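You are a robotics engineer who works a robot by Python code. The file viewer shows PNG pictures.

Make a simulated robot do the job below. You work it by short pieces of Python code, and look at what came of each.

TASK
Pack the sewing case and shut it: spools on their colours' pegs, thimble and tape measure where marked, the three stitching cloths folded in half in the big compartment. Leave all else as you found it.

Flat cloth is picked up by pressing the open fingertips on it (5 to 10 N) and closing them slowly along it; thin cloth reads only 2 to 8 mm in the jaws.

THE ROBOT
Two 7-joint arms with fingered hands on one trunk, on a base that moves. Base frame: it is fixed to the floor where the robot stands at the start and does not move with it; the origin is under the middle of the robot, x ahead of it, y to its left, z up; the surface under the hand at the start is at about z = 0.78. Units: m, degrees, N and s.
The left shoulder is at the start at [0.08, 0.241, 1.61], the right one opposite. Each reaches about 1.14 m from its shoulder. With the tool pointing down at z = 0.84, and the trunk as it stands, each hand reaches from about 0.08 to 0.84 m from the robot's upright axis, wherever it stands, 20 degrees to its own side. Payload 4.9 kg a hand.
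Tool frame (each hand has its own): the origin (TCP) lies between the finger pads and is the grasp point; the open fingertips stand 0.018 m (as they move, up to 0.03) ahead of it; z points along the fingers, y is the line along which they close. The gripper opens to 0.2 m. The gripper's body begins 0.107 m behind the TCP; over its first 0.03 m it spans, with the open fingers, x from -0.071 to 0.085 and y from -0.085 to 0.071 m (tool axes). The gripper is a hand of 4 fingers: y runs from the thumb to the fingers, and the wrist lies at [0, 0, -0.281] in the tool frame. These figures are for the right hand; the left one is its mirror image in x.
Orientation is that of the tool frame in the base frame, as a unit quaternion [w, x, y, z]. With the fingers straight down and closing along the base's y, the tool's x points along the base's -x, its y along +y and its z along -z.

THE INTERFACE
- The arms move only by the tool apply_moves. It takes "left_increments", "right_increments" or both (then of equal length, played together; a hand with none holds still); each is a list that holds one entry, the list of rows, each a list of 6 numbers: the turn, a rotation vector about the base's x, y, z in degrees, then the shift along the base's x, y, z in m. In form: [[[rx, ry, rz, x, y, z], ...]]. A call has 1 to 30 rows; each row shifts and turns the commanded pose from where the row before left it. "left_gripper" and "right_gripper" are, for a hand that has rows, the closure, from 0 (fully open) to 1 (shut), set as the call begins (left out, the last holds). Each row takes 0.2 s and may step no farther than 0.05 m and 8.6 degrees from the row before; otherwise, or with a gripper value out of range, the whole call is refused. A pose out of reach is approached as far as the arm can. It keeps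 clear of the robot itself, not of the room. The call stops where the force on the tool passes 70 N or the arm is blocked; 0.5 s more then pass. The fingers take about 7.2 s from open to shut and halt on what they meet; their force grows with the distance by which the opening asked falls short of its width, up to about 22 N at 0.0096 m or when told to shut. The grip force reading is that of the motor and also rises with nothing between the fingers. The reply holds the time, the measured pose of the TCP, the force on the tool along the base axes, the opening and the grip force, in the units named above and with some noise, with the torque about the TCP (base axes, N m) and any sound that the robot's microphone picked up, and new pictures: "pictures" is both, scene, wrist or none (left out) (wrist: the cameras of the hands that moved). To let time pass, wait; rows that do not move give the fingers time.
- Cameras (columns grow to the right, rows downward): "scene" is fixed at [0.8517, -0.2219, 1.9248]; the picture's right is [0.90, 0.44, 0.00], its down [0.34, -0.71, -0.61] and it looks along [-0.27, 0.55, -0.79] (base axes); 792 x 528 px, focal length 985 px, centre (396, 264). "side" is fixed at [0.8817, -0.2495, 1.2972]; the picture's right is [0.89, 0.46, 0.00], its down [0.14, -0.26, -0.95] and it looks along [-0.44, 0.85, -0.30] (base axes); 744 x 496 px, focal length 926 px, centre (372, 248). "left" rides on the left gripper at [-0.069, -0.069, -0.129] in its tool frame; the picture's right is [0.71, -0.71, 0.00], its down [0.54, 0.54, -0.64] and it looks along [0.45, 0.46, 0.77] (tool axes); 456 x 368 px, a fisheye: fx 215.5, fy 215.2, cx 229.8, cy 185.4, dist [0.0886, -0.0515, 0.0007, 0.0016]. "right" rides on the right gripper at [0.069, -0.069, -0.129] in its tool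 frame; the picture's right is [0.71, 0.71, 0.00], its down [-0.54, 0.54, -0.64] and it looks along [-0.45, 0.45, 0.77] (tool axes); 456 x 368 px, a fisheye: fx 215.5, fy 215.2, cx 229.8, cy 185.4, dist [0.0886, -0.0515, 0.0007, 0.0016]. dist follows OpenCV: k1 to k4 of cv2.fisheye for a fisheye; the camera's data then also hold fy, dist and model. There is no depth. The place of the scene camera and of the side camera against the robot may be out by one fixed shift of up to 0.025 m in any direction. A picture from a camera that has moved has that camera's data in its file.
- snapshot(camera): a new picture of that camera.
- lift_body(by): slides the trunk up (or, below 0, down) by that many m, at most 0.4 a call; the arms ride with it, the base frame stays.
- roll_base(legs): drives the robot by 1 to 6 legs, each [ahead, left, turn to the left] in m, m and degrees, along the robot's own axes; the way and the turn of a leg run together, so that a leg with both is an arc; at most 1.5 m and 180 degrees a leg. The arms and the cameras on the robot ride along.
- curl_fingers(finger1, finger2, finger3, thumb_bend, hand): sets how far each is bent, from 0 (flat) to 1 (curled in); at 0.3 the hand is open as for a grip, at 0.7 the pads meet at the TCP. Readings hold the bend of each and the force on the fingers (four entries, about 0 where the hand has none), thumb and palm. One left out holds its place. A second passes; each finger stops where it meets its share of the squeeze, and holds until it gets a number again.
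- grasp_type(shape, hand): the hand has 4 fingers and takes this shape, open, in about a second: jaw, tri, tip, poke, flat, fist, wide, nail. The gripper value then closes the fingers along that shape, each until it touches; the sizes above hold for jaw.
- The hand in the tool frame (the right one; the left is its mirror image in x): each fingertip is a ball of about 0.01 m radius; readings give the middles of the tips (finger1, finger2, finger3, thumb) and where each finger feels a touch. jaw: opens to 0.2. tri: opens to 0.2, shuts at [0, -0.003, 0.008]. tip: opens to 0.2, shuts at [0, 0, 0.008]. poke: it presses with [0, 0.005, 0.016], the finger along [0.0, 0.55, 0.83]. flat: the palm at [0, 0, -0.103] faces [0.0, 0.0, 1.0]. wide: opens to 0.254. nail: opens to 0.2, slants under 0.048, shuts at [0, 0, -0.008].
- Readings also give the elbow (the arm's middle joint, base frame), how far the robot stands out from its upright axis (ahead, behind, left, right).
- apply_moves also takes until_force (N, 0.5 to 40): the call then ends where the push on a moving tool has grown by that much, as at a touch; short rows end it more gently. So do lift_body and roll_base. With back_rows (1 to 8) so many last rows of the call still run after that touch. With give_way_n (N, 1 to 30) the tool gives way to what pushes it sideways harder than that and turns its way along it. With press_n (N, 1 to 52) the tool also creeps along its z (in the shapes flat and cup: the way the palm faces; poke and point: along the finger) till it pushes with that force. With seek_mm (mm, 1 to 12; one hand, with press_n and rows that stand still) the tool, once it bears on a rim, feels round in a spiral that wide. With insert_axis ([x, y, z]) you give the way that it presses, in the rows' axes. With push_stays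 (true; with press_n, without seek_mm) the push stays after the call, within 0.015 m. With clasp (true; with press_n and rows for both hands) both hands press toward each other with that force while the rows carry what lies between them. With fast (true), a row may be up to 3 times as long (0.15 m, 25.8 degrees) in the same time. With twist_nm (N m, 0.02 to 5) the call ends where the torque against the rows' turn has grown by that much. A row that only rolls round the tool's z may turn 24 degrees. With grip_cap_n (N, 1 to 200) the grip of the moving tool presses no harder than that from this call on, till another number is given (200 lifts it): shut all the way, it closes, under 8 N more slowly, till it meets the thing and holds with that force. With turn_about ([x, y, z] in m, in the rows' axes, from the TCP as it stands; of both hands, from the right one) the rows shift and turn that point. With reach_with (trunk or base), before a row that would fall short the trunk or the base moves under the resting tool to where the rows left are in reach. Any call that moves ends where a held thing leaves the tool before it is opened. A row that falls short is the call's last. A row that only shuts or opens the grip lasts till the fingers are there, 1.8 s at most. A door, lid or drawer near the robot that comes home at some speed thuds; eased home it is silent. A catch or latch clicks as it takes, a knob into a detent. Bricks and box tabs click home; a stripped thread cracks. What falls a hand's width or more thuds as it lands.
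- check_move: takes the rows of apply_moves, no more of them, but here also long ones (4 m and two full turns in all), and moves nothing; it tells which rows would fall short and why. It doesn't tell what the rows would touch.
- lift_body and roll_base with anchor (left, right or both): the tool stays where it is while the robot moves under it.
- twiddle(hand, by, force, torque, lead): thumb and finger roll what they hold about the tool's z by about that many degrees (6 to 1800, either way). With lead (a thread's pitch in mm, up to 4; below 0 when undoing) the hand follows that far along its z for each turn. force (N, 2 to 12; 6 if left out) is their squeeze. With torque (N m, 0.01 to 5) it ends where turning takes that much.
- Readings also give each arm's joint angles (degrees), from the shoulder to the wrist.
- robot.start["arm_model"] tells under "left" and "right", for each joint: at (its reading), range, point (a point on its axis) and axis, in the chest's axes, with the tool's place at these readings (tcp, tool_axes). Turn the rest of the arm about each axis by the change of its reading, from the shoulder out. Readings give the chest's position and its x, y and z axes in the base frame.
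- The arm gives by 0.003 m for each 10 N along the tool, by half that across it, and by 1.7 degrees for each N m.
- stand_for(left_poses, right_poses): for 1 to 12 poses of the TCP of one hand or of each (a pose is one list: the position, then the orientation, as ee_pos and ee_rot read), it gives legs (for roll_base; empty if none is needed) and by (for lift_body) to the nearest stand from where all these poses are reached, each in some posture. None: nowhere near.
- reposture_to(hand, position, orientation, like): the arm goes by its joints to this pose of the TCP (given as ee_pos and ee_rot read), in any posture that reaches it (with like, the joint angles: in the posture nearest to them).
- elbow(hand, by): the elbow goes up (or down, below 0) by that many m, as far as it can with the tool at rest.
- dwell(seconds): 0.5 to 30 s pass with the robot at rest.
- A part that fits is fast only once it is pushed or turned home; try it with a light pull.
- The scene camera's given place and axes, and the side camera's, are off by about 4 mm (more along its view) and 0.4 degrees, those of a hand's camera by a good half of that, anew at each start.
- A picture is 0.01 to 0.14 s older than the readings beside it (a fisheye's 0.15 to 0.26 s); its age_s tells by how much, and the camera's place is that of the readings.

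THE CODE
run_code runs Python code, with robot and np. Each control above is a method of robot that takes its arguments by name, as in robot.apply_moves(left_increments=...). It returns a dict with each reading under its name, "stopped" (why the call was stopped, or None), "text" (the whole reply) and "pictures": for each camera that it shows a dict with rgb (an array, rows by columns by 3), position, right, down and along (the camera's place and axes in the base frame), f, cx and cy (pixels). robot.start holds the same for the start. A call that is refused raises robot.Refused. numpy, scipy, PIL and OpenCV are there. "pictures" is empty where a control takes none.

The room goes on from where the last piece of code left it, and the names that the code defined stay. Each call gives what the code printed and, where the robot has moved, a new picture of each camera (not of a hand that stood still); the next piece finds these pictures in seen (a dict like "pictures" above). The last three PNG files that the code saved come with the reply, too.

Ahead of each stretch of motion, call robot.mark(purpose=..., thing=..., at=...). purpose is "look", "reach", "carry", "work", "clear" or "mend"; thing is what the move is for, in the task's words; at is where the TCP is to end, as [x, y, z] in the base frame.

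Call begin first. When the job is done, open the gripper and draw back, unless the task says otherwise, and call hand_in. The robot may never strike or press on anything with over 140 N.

Request:
begin()

```text
The code runs in /workdir/runs/start0.
time_s: 0.0
left_ee_pos: [0.3446, 0.4763, 1.1494]
left_ee_rot: [-0.001, 0.0, 1.0, -0.001]
left_contact_force: [0.0, 0.0, 0.0]
left_torque: [0.0, 0.0, 0.0]
left_finger_gap: 0.1999
left_gripper_force: 0.0
left_shape: jaw
left_bend: [0.3, 0.3, 0.3, 0.3]
left_finger forces: [0.0, 0.0, 0.1, 0.1, 0.0, 0.0]
left_fingertips: [[-0.1102, -0.0003, 0.0082], [0.0004, 0.11, 0.0069], [0.1099, 0.0009, 0.0069], [-0.0003, -0.1109, 0.0083]]
left_joint angles: [-63.2, -56.0, 73.8, 137.2, 55.2, -104.8, 110.7]
left_elbow: [-0.049, 0.584, 1.35]
right_ee_pos: [0.5759, 0.1166, 1.0791]
right_ee_rot: [0.0, 0.0, 1.0, 0.0]
right_contact_force: [0.0, 0.0, 0.0]
right_torque: [0.0, 0.0, 0.0]
right_finger_gap: 0.1999
right_gripper_force: 0.1
right_shape: jaw
right_bend: [0.3, 0.3, 0.3, 0.3]
right_finger forces: [0.1, 0.0, 0.0, 0.0, 0.0, 0.0]
right_fingertips: [[0.109, 0.0001, 0.0081], [-0.0006, 0.1088, 0.0082], [-0.1092, -0.0001, 0.0075], [0.0004, -0.11, 0.0076]]
right_joint angles: [-83.5, 50.2, 81.3, 92.4, -50.0, -98.1, -92.7]
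right_elbow: [0.16, 0.1, 1.329]
trunk travel left (down, up): [-0.628, 0.212]
robot x, y, heading: [-0.004, -0.0002, 0.3]
stands out: [0.7, 0.3, 0.68, 0.33]
chest position: [0.0034, 0.0052, 1.61]
chest axes: [[1.0, 0.0, -0.0021], [0.0, 1.0, -0.0033], [0.0021, 0.0033, 1.0]]
at 0 s; pictures: scene, right, left, side
```

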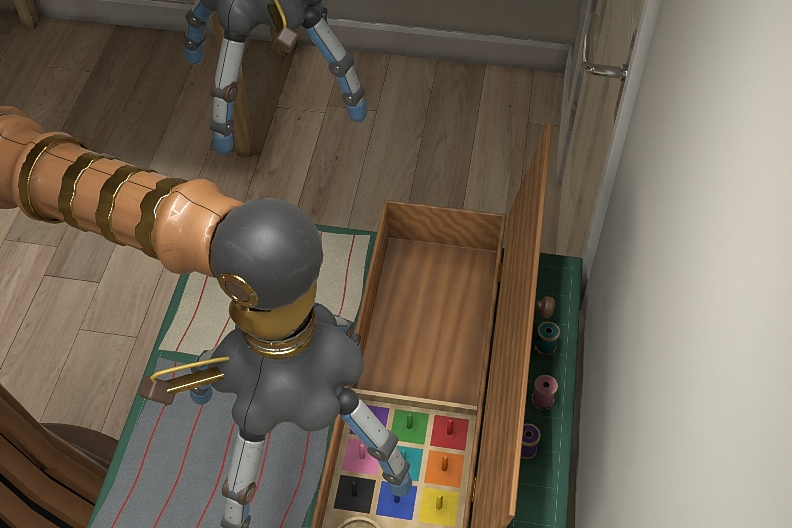

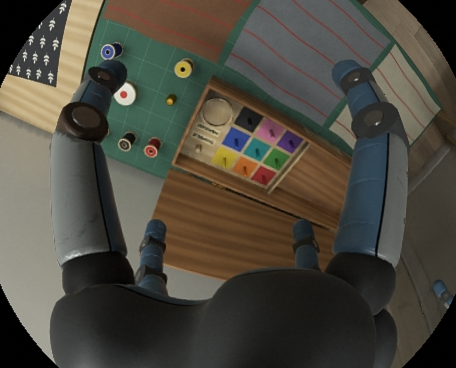

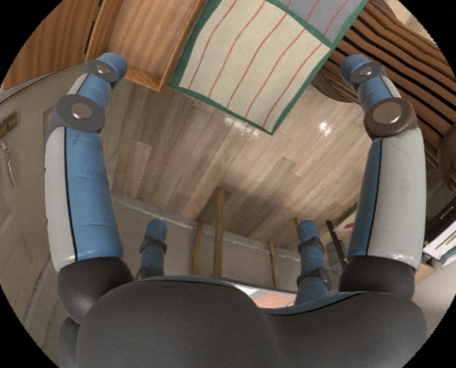

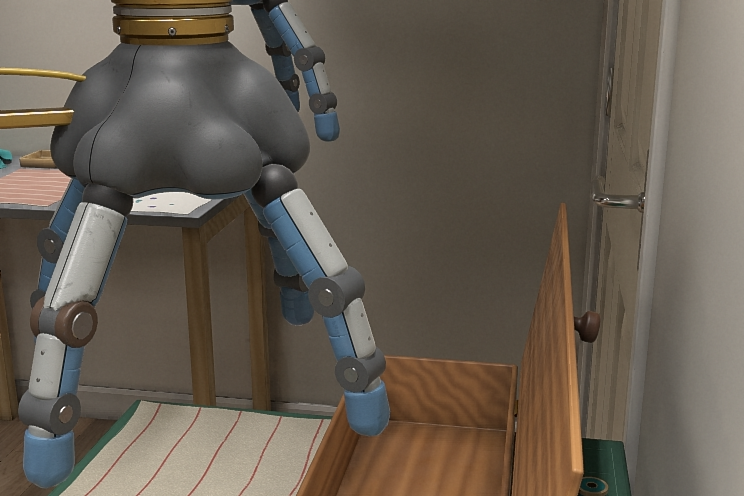

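```python
import cv2, os
from PIL import Image
print(os.getcwd())
S=robot.start
print(S.keys())
for k,v in S['pictures'].items():
    print(k,{a:(b if a!='rgb' else b.shape) for a,b in v.items()})
print(S['arm_model'])
def up(p,name,box=None,s=3):
    im=p['rgb'] if isinstance(p,dict) else p
    if box: im=im[box[1]:box[3],box[0]:box[2]]
    im=cv2.resize(im,None,fx=s,fy=s,interpolation=cv2.INTER_CUBIC)
    Image.fromarray(im).save(name)
up(S['pictures']['right'],'a.png',(0,0,456,300),3.5)
up(S['pictures']['scene'],'b.png',(300,180,620,528),3.5)
up(S['pictures']['left'],'c.png',None,3)
```

```text
/workdir/runs/start0
dict_keys(['stopped', 'text', 'time_s', 'left_ee_pos', 'left_ee_rot', 'left_contact_force', 'left_torque', 'left_finger_gap', 'left_gripper_force', 'left_shape', 'left_bend', 'left_finger forces', 'left_fingertips', 'left_joint angles', 'left_elbow', 'right_ee_pos', 'right_ee_rot', 'right_contact_force', 'right_torque', 'right_finger_gap', 'right_gripper_force', 'right_shape', 'right_bend', 'right_finger forces', 'right_fingertips', 'right_joint angles', 'right_elbow', 'trunk travel left (down, up)', 'robot x, y, heading', 'stands out', 'chest position', 'chest axes', 'pictures', 'arm_model'])
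scene {'position': array([ 0.8517, -0.2219,  1.9248]), 'right': array([0.9003, 0.4352, 0.    ]), 'down': array([ 0.3448, -0.7134, -0.61  ]), 'along': array([-0.2655,  0.5493, -0.7924]), 'f': 985.3, 'cx': 396.0, 'cy': 264.0, 'age_s': 0.09, 'rgb': (528, 792, 3)}
right {'position': array([0.5063, 0.0475, 1.2078]), 'right': array([-7.066e-01,  7.076e-01, -1.000e-04]), 'down': array([0.5423, 0.5416, 0.6422]), 'along': array([ 0.4545,  0.4538, -0.7664]), 'f': 215.5, 'cx': 229.8, 'cy': 185.4, 'fy': 215.2, 'dist': array([ 0.0886, -0.0515,  0.0007,  0.0016]), 'model': 'fisheye', 'age_s': 0.256, 'rgb': (368, 456, 3)}
left {'position': array([0.4137, 0.4077, 1.2789]), 'right': array([-0.7082, -0.706 ,  0.0022]), 'down': array([-0.5398,  0.5436,  0.6427]), 'along': array([-0.4549,  0.454 , -0.7661]), 'f': 215.5, 'cx': 229.8, 'cy': 185.4, 'fy': 215.2, 'dist': array([ 0.0886, -0.0515,  0.0007,  0.0016]), 'model': 'fisheye', 'age_s': 0.212, 'rgb': (368, 456, 3)}
side {'position': array([ 0.8817, -0.2495,  1.2972]), 'right': array([0.888 , 0.4598, 0.    ]), 'down': array([ 0.1369, -0.2644, -0.9547]), 'along': array([-0.4389,  0.8478, -0.2977]), 'f': 925.5, 'cx': 372.0, 'cy': 248.0, 'age_s': 0.113, 'rgb': (496, 744, 3)}
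{'left': {'at': [-63.16, -55.96, 73.83, 137.24, 55.25, -104.75, 110.72], 'range': [[-107.0, 107.0], [-66.0, 124.0], [-147.0, 147.0], [2.0, 147.0], [-164.0, 164.0], [-115.0, 115.0], [-172.0, 172.0]], 'point': [[0.0764, 0.2353, 0.1114], [0.0766, 0.2357, 0.0011], [0.0266, 0.3351, -0.0738], [-0.0518, 0.5794, -0.258], [0.0853, 0.5638, -0.2469], [0.339, 0.4673, -0.1752], [0.3392, 0.4677, -0.2452]], 'axis': [[-0.0021, -0.0033, 1.0], [-0.8922, -0.4516, -0.0033], [0.373, -0.7412, 0.5582], [-0.0039, -0.6029, -0.7978], [-0.9038, 0.3437, -0.2552], [-0.3539, -0.9352, -0.006], [-0.0027, -0.0054, 1.0]], 'slides': [False, False, False, False, False, False, False], 'tcp': [0.3398, 0.4688, -0.4559], 'tool_axes': [[-1.0, 0.0001, -0.0027], [0.0001, 1.0, 0.0054], [0.0027, 0.0054, -1.0]]}, 'right': {'at': [-83.52, 50.24, 81.3, 92.36, -49.97, -98.13, -92.73], 'range': [[-107.0, 107.0], [-66.0, 124.0], [-147.0, 147.0], [2.0, 147.0], [-164.0, 164.0], [-115.0, 115.0], [-172.0, 172.0]], 'point': [[0.0764, -0.2466, 0.1098], [0.0766, -0.2462, -0.0005], [0.0884, -0.1434, -0.0859], [0.1571, 0.0957, -0.2804], [0.293, 0.1211, -0.2875], [0.5704, 0.1078, -0.247], [0.5707, 0.1083, -0.317]], 'axis': [[0.0021, 0.0033, -1.0], [0.9936, -0.1128, 0.0017], [0.088, 0.7659, -0.637], [0.0806, -0.6428, -0.7618], [0.9884, -0.0472, 0.1444], [-0.0467, -0.9989, -0.0064], [0.0034, 0.0062, -1.0]], 'slides': [False, False, False, False, False, False, False], 'tcp': [0.5714, 0.1096, -0.5277], 'tool_axes': [[-1.0, -0.0009, -0.0034], [-0.0009, 1.0, 0.0062], [0.0034, 0.0062, -1.0]]}}
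at 0 s; pictures: a.png, b.png, c.png
```

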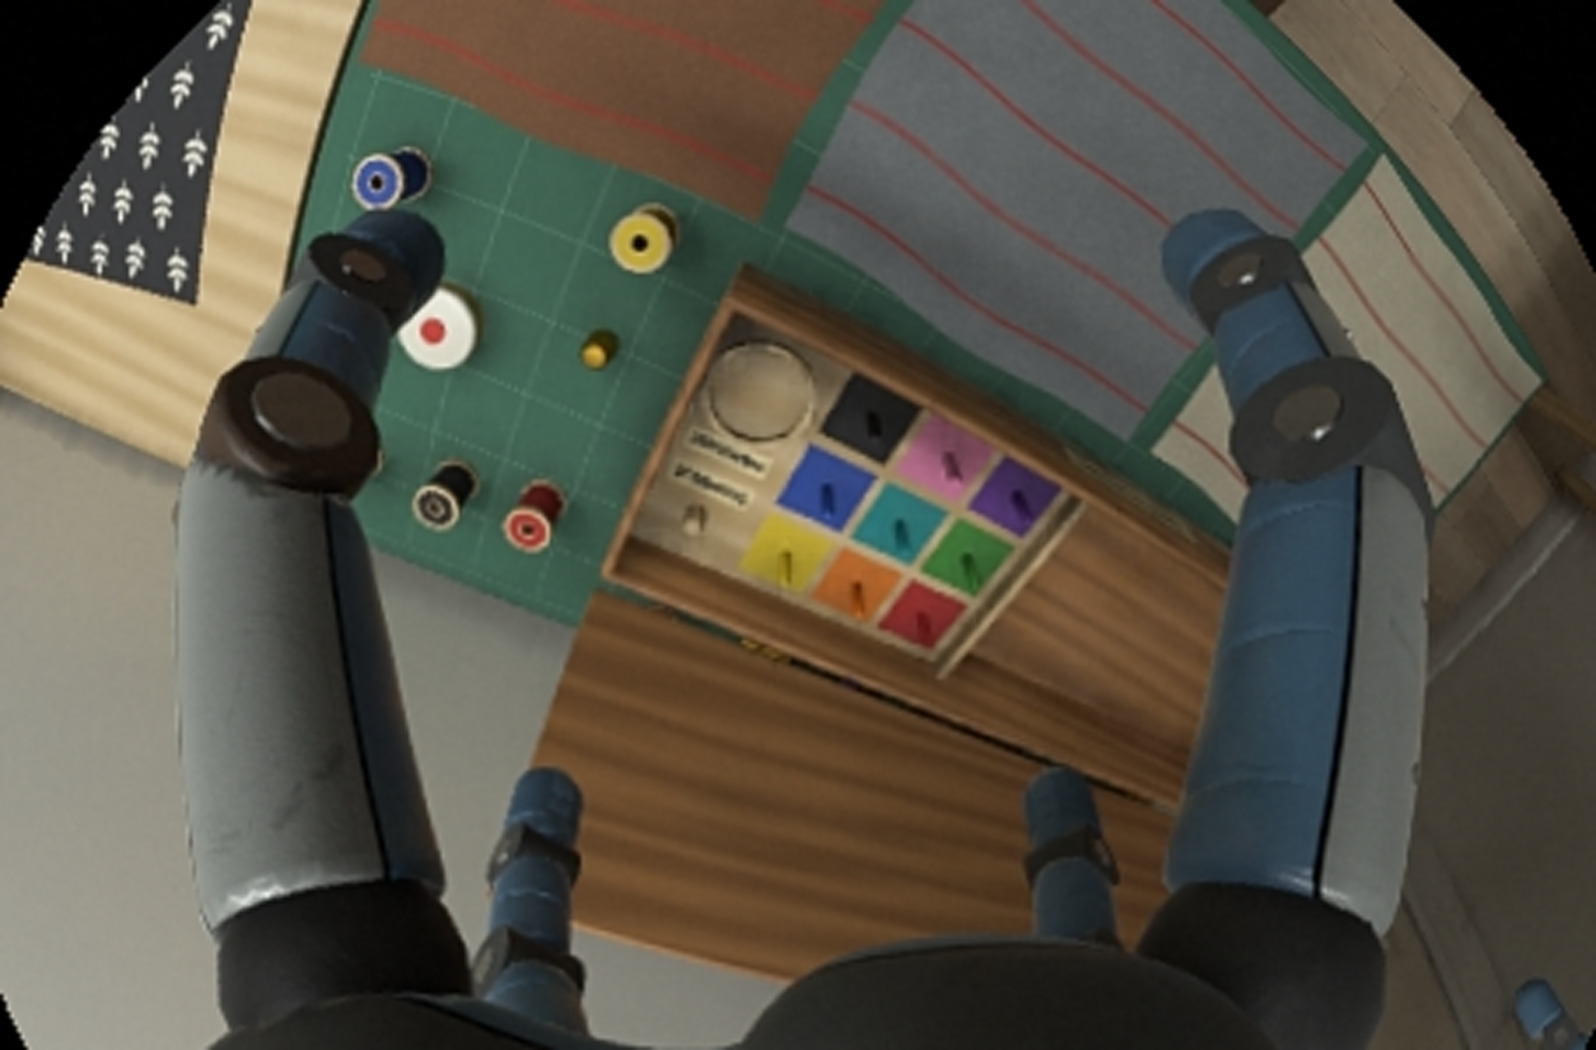

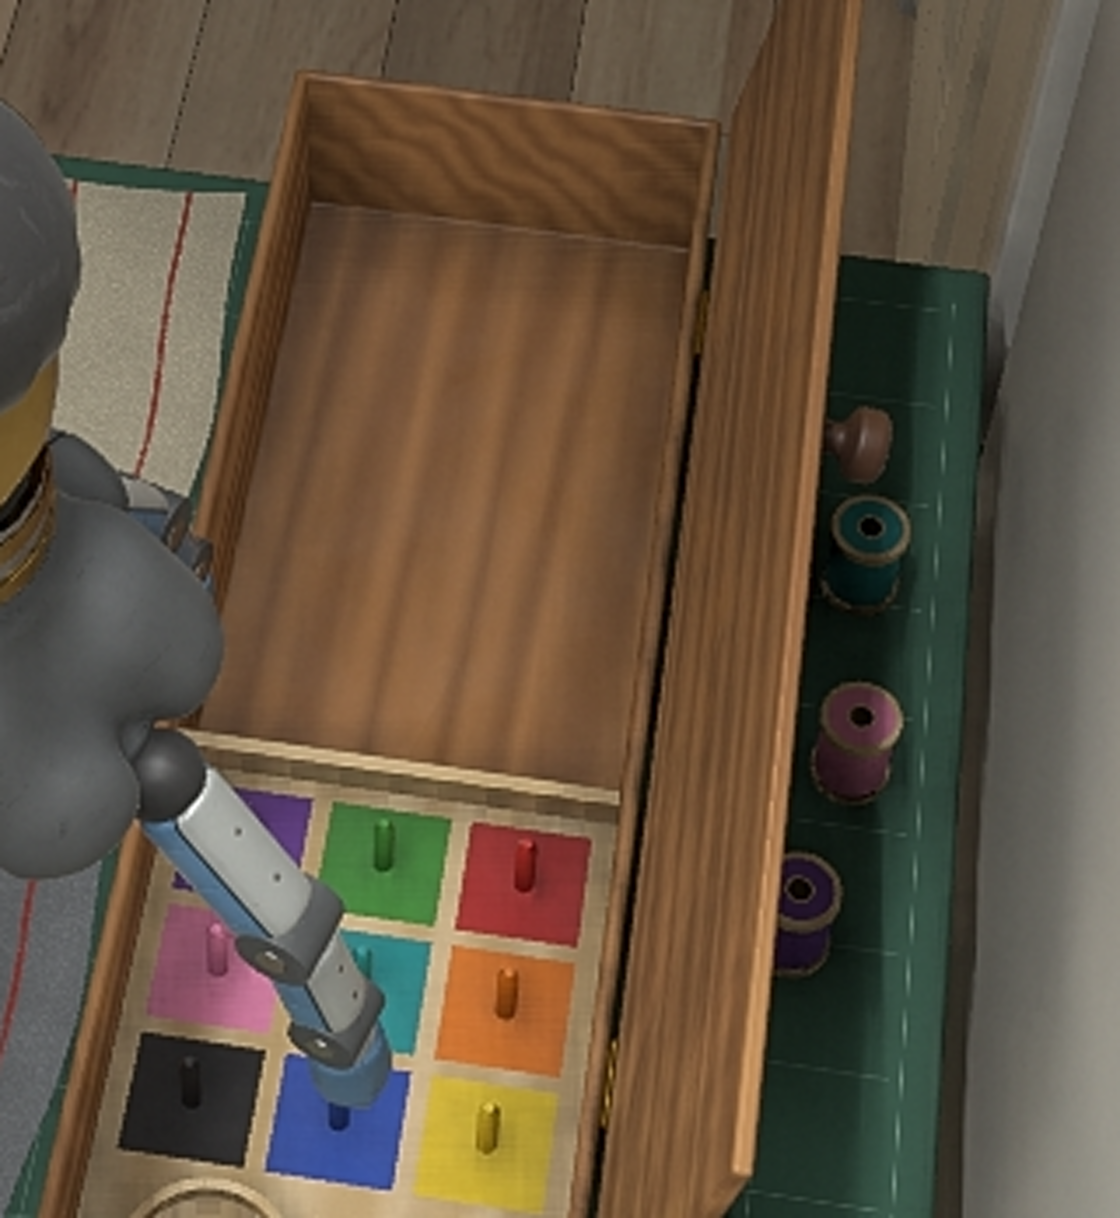

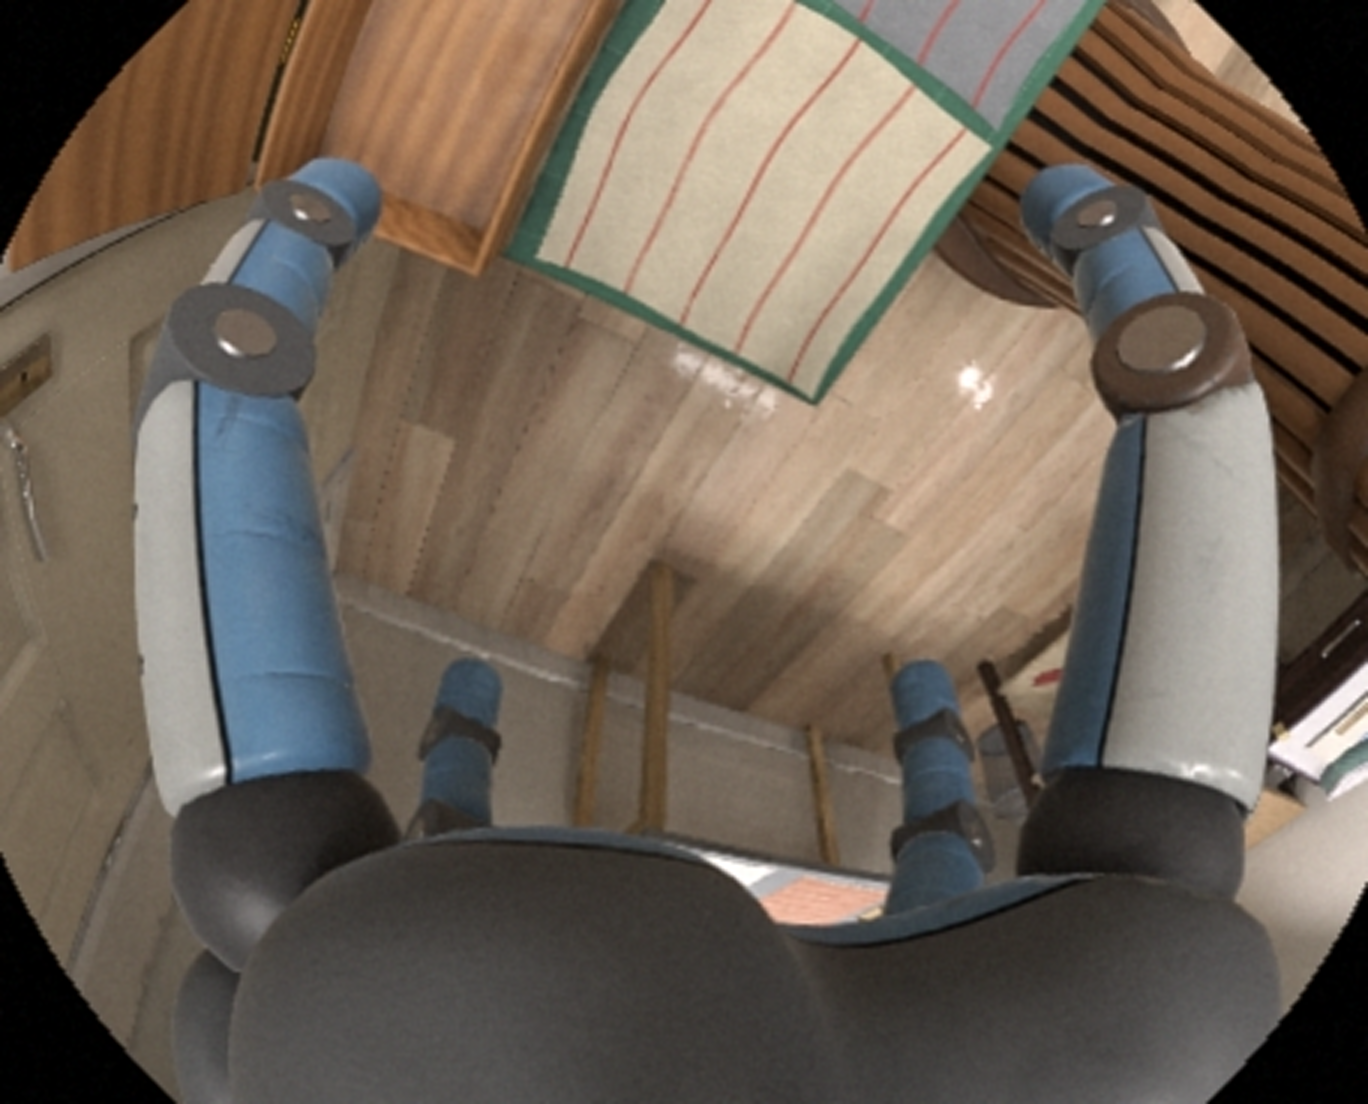

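```python
from scipy.spatial.transform import Rotation as Rot
def axes(p):
    R=np.array([p['right'],p['down'],p['along']],float)
    u,_,vt=np.linalg.svd(R); return u@vt
def proj(p,P):
    P=np.asarray(P,float); sh=P.shape[:-1]
    c=(P.reshape(-1,3)-p['position'])@axes(p).T
    if p.get('model')=='fisheye':
        r=np.hypot(c[:,0],c[:,1]); th=np.arctan2(r,c[:,2]); k=p['dist']
        td=th*(1+k[0]*th**2+k[1]*th**4+k[2]*th**6+k[3]*th**8)
        s=td/np.maximum(r,1e-9)
        uv=np.stack([p['f']*c[:,0]*s+p['cx'],p['fy']*c[:,1]*s+p['cy']],1)
        uv[th>1.45]=-1e4
    else:
        uv=np.stack([p['f']*c[:,0]/c[:,2]+p['cx'],p['f']*c[:,1]/c[:,2]+p['cy']],1)
        uv[c[:,2]<0.01]=-1e4
    return uv.reshape(sh+(2,))
def ray(p,uv):
    u,v=uv
    if p.get('model')=='fisheye':
        a=(u-p['cx'])/p['f']; b=(v-p['cy'])/p['fy']; td=np.hypot(a,b); th=td;k=p['dist']
        for _ in range(30):
            f=th*(1+k[0]*th**2+k[1]*th**4+k[2]*th**6+k[3]*th**8)-td
            df=1+3*k[0]*th**2+5*k[1]*th**4+7*k[2]*th**6+9*k[3]*th**8
            th-=f/df
        c=np.array([a/max(td,1e-9)*np.sin(th),b/max(td,1e-9)*np.sin(th),np.cos(th)])
    else:
        c=np.array([(u-p['cx'])/p['f'],(v-p['cy'])/p['f'],1]); c/=np.linalg.norm(c)
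    return axes(p).T@c
def onz(p,uv,z):
    d=ray(p,uv); t=(z-p['position'][2])/d[2]; return p['position']+t*d
def tri(obs):
    A=np.zeros((3,3));b=np.zeros(3)
    for p,uv in obs:
        d=ray(p,uv); M=np.eye(3)-np.outer(d,d); A+=M; b+=M@p['position']
    X=np.linalg.solve(A,b)
    return X,[np.round(proj(p,X)-np.array(uv),1) for p,uv in obs]
def ortho(p,z,xr=(0.1,0.95),yr=(-0.45,0.6),res=0.001,grid=0.05,name=None):
    # image up = +x, left = +y
    xs=np.arange(xr[1],xr[0],-res); ys=np.arange(yr[1],yr[0],-res)
    X,Y=np.meshgrid(xs,ys,indexing='ij')
    uv=proj(p,np.stack([X,Y,np.full_like(X,z)],-1)).astype(np.float32)
    im=cv2.remap(p['rgb'],uv[...,0],uv[...,1],cv2.INTER_CUBIC)
    if grid:
        ov=im.copy()
        for x in np.arange(np.ceil(xr[0]/grid)*grid,xr[1],grid):
            r=int(round((xr[1]-x)/res)); cv2.line(ov,(0,r),(im.shape[1],r),(255,255,255),1)
        for y in np.arange(np.ceil(yr[0]/grid)*grid,yr[1],grid):
            c=int(round((yr[1]-y)/res)); cv2.line(ov,(c,0),(c,im.shape[0]),(255,255,255),1)
        im=cv2.addWeighted(im,0.75,ov,0.25,0)
        for x in np.arange(np.ceil(xr[0]/grid)*grid,xr[1],grid):
            r=int(round((xr[1]-x)/res)); cv2.putText(im,'%.2f'%x,(2,r-2),0,0.4,(0,255,255),1)
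        for y in np.arange(np.ceil(yr[0]/grid)*grid,yr[1],grid):
            c=int(round((yr[1]-y)/res)); cv2.putText(im,'%.2f'%y,(c+2,12),0,0.4,(0,255,255),1)
    if name: Image.fromarray(im).save(name)
    return im
P0=S['pictures']
ortho(P0['right'],0.78,name='a.png');ortho(P0['scene'],0.78,name='b.png');ortho(P0['left'],0.78,name='c.png');
```

```text
at 0 s; pictures: a.png, b.png, c.png
```

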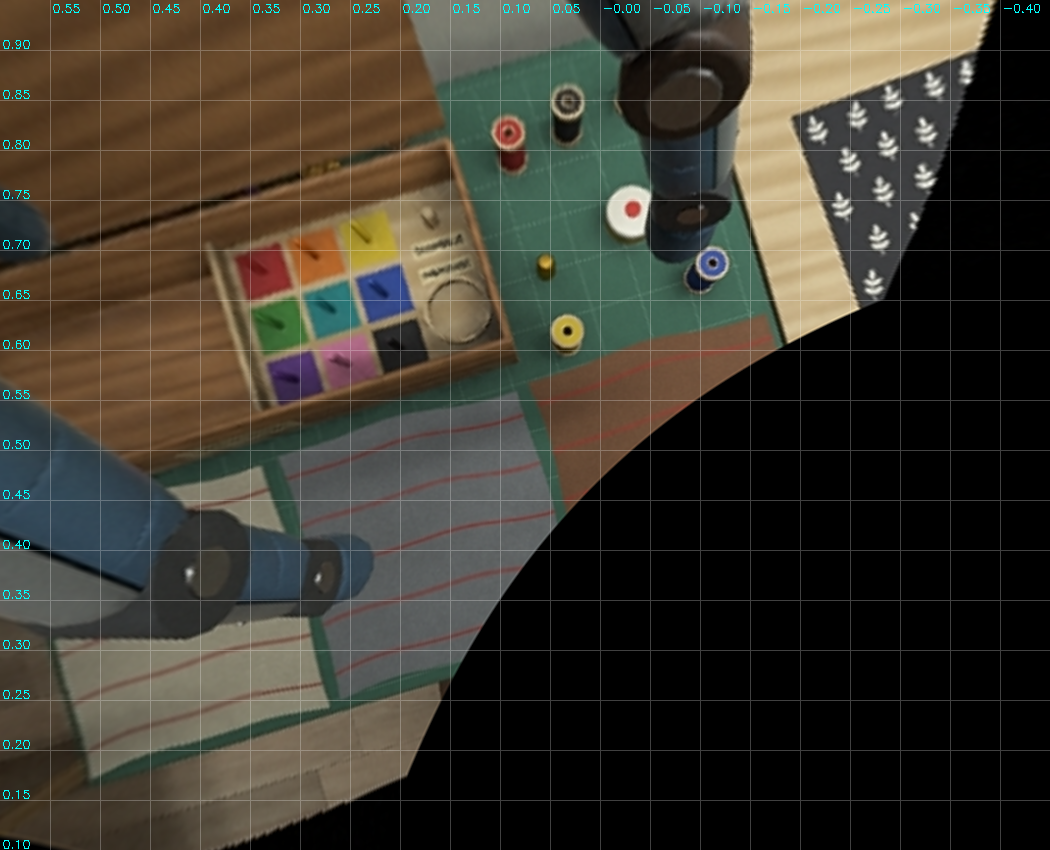

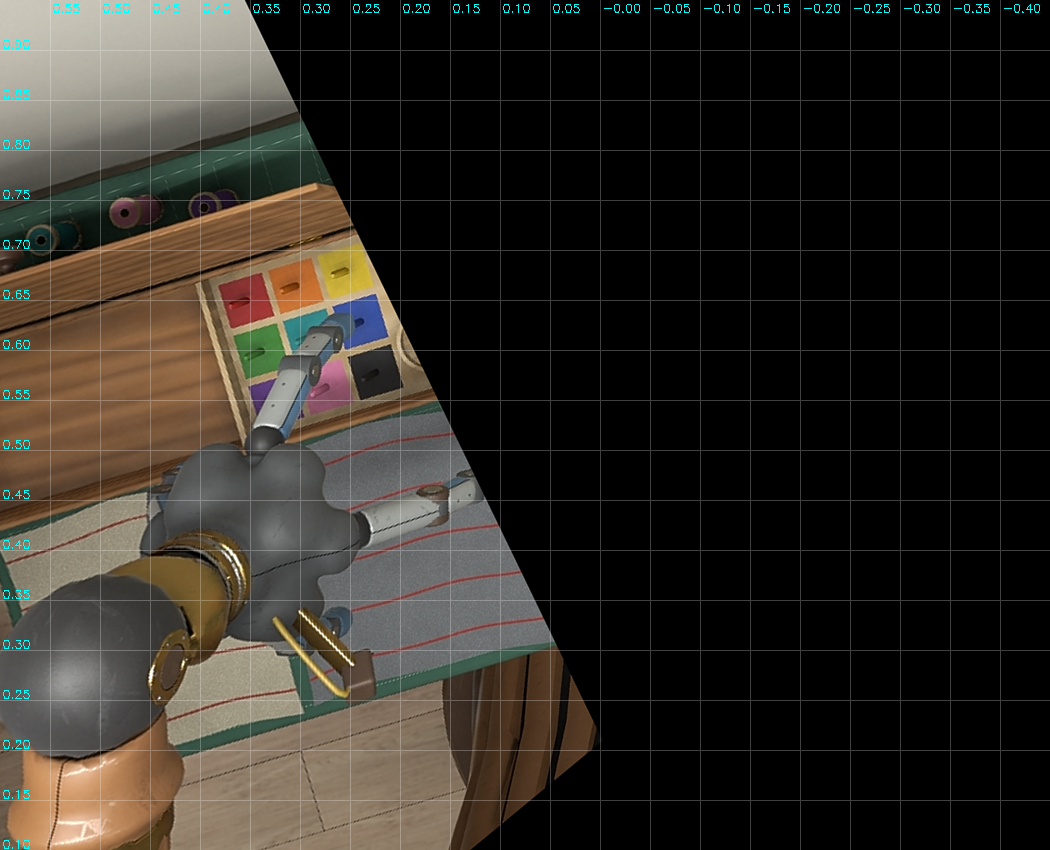

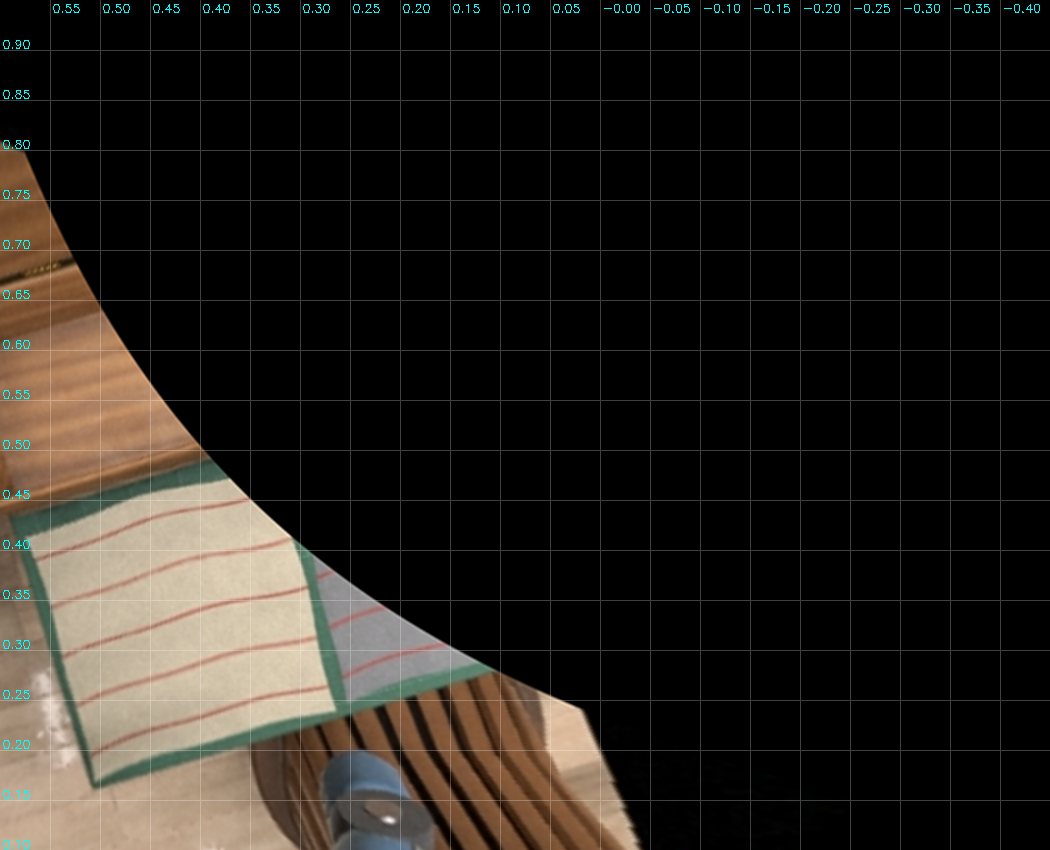

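```python
def snap(cam,n=1):
    ims=[]
    for i in range(n):
        r=robot.snapshot(camera=cam)
        p=r['pictures'][cam] if 'pictures' in r else r
        ims.append(p['rgb'].astype(float))
    p=dict(p); p['rgb']=np.clip(np.mean(ims,0),0,255).astype(np.uint8); return p
r=robot.snapshot(camera='scene'); print(r.keys()); print(r.get('text'))
A0={c:snap(c,6) for c in ['scene','side','right','left']}
def Rq(q): return Rot.from_quat([q[1],q[2],q[3],q[0]])
def tipsW(r,h): return np.array(r[h+'_ee_pos'])+Rq(r[h+'_ee_rot']).apply(np.array(r[h+'_fingertips']))
def crop(p,box,s,name=None,pts=None,tick=10,gamma=1.0,lines=None):
    im=p['rgb'][box[1]:box[3],box[0]:box[2]]
    if gamma!=1: im=(255*(im/255.)**gamma).astype(np.uint8)
    im=cv2.resize(im,None,fx=s,fy=s,interpolation=cv2.INTER_CUBIC).copy()
    def T(uv): return (int(round((uv[0]-box[0]+0.5)*s-0.5)),int(round((uv[1]-box[1]+0.5)*s-0.5)))
    if tick:
        for u in range((box[0]//tick+1)*tick,box[2],tick):
            x=T((u,0))[0]; cv2.line(im,(x,0),(x,6),(0,255,255),1)
            if (u//tick)%2==0 or s*tick>45: cv2.putText(im,str(u),(x-12,18),0,0.4,(0,255,255),1)
        for v in range((box[1]//tick+1)*tick,box[3],tick):
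            y=T((0,v))[1]; cv2.line(im,(0,y),(6,y),(0,255,255),1)
            if (v//tick)%2==0 or s*tick>45: cv2.putText(im,str(v),(8,y+4),0,0.4,(0,255,255),1)
    if pts is not None:
        for uv in proj(p,np.array(pts).reshape(-1,3)):
            if uv[0]>-1e3: cv2.drawMarker(im,T(uv),(255,0,0),cv2.MARKER_CROSS,9,1)
    if lines is not None:
        for L in lines:
            uv=proj(p,np.array(L))
            for a,b in zip(uv[:-1],uv[1:]):
                if a[0]>-1e3 and b[0]>-1e3: cv2.line(im,T(a),T(b),(0,255,0),1,cv2.LINE_AA)
    if name: Image.fromarray(im).save(name)
    return im
tp=np.vstack([tipsW(S,'left'),tipsW(S,'right')])
crop(A0['side'],(0,0,744,496),2,'a.png',tp,20);crop(A0['scene'],(0,0,792,528),2,'b.png',tp,20);crop(A0['right'],(0,0,456,368),3.5,'c.png',tp,10);
```

```text
dict_keys(['stopped', 'text', 'taken', 'pictures'])
taken
at 0 s; pictures: a.png, b.png, c.png
```

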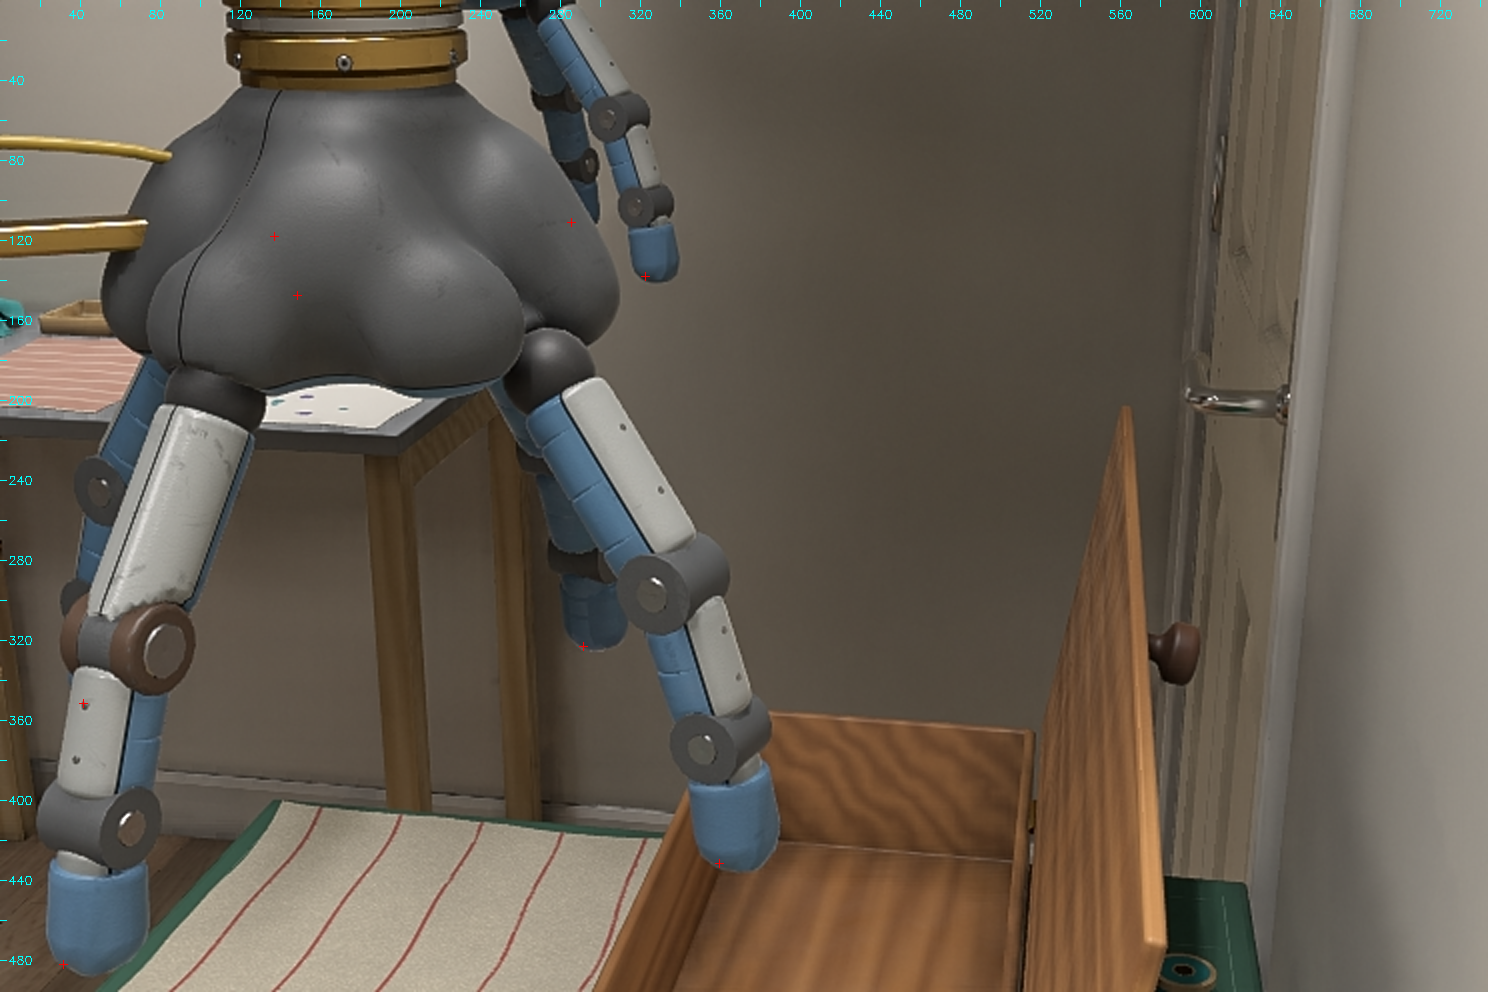

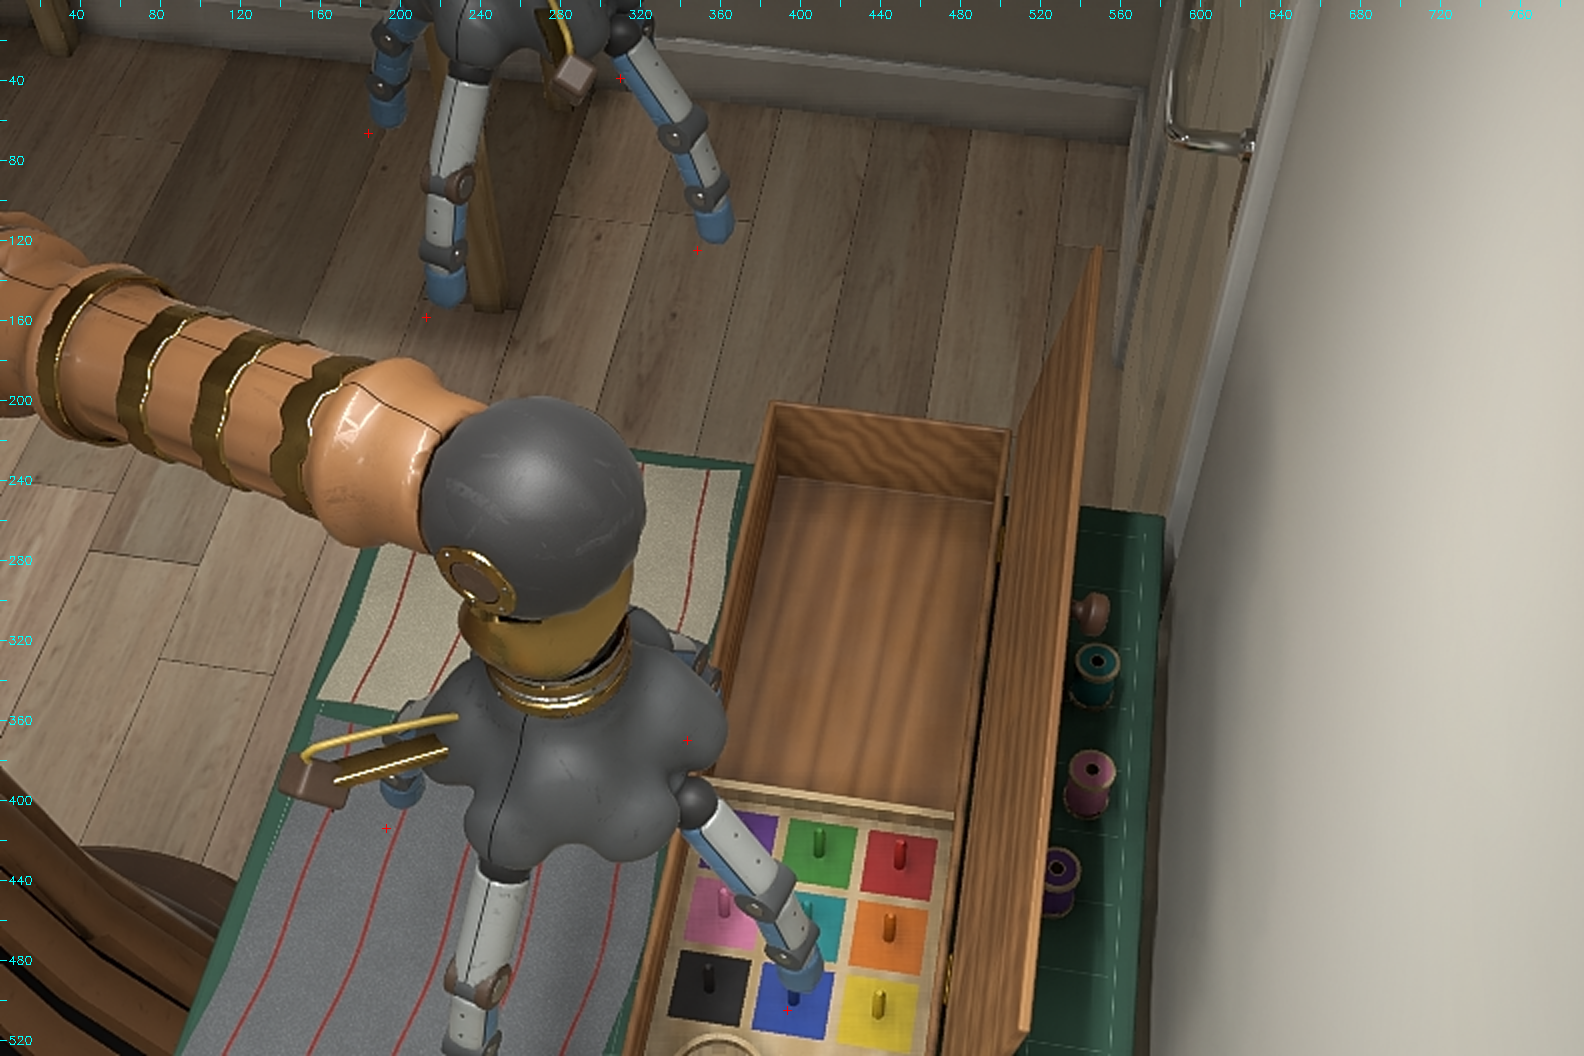

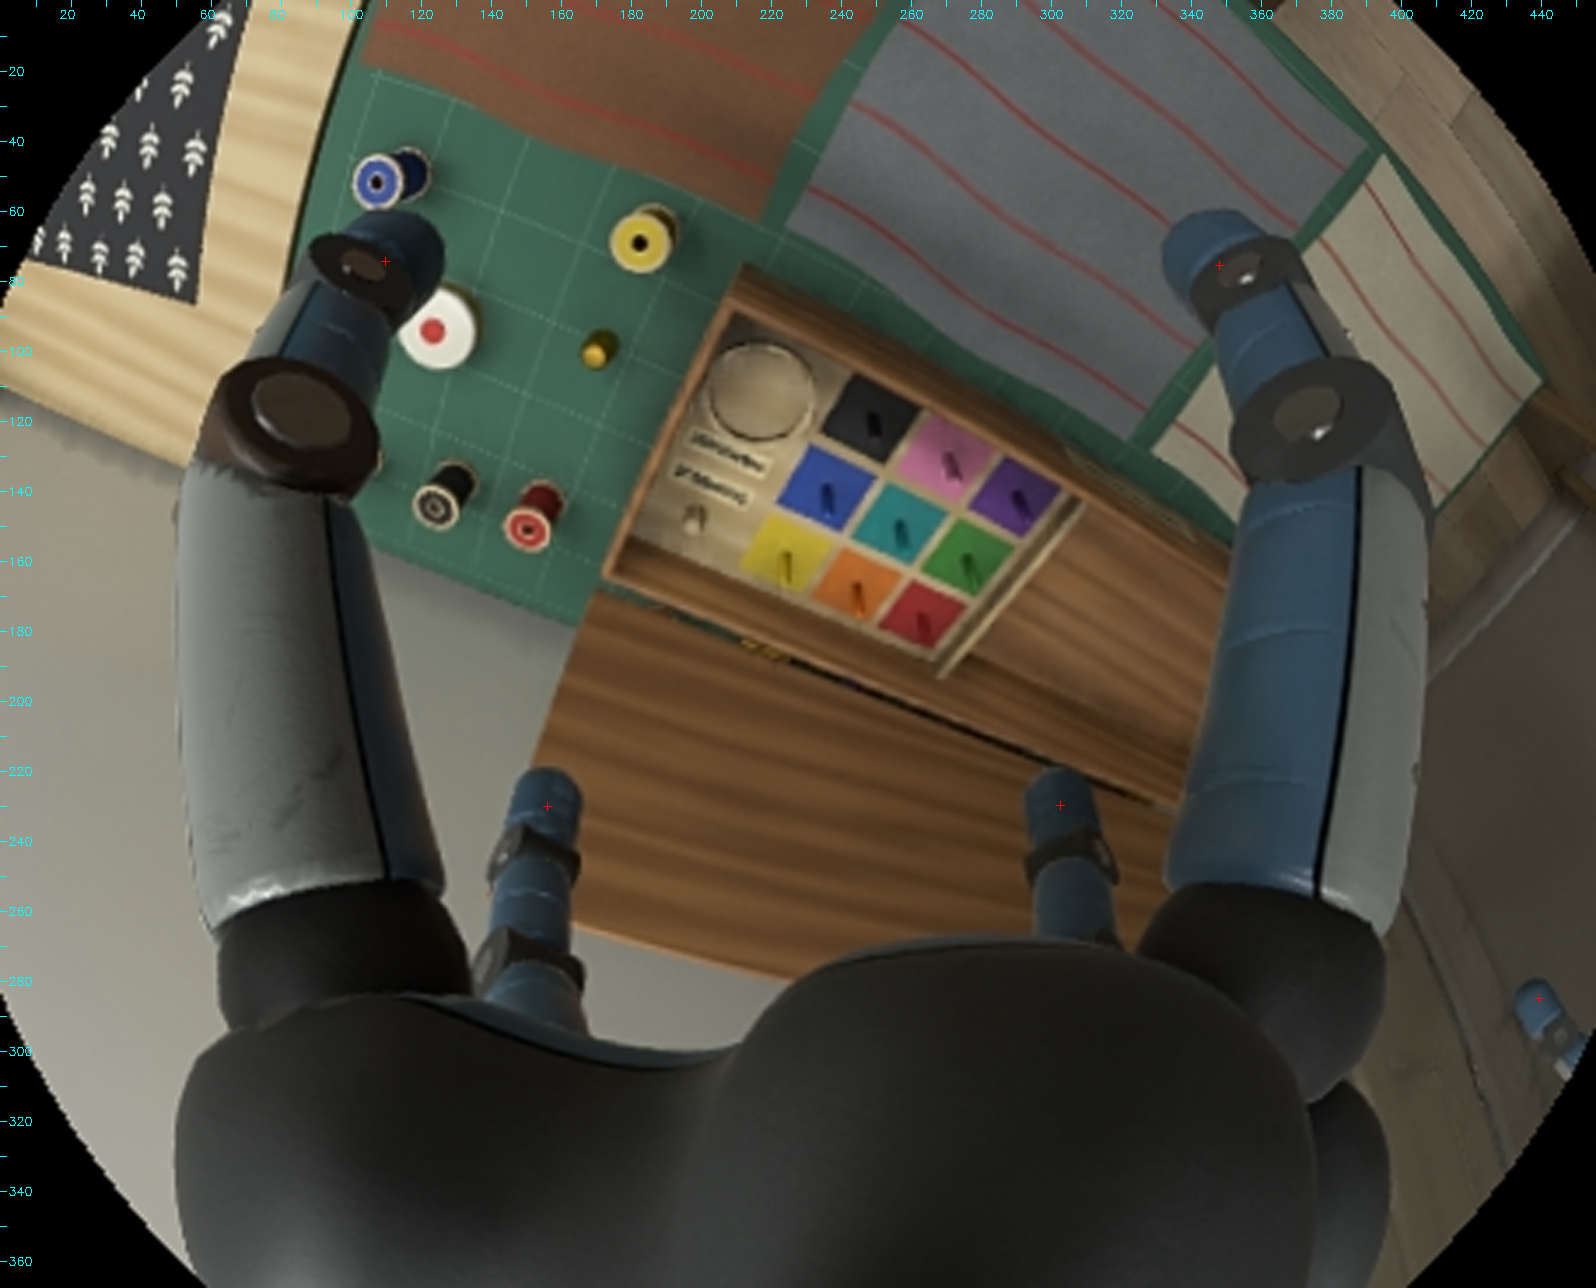

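```python
crop(A0['right'],(90,20,330,210),6,'a.png',None,10,0.8);crop(A0['scene'],(300,370,600,528),5,'b.png',None,10,0.8);crop(A0['scene'],(300,110,600,380),4.5,'c.png',None,10,0.8);
```

```text
at 0 s; pictures: a.png, b.png, c.png
```

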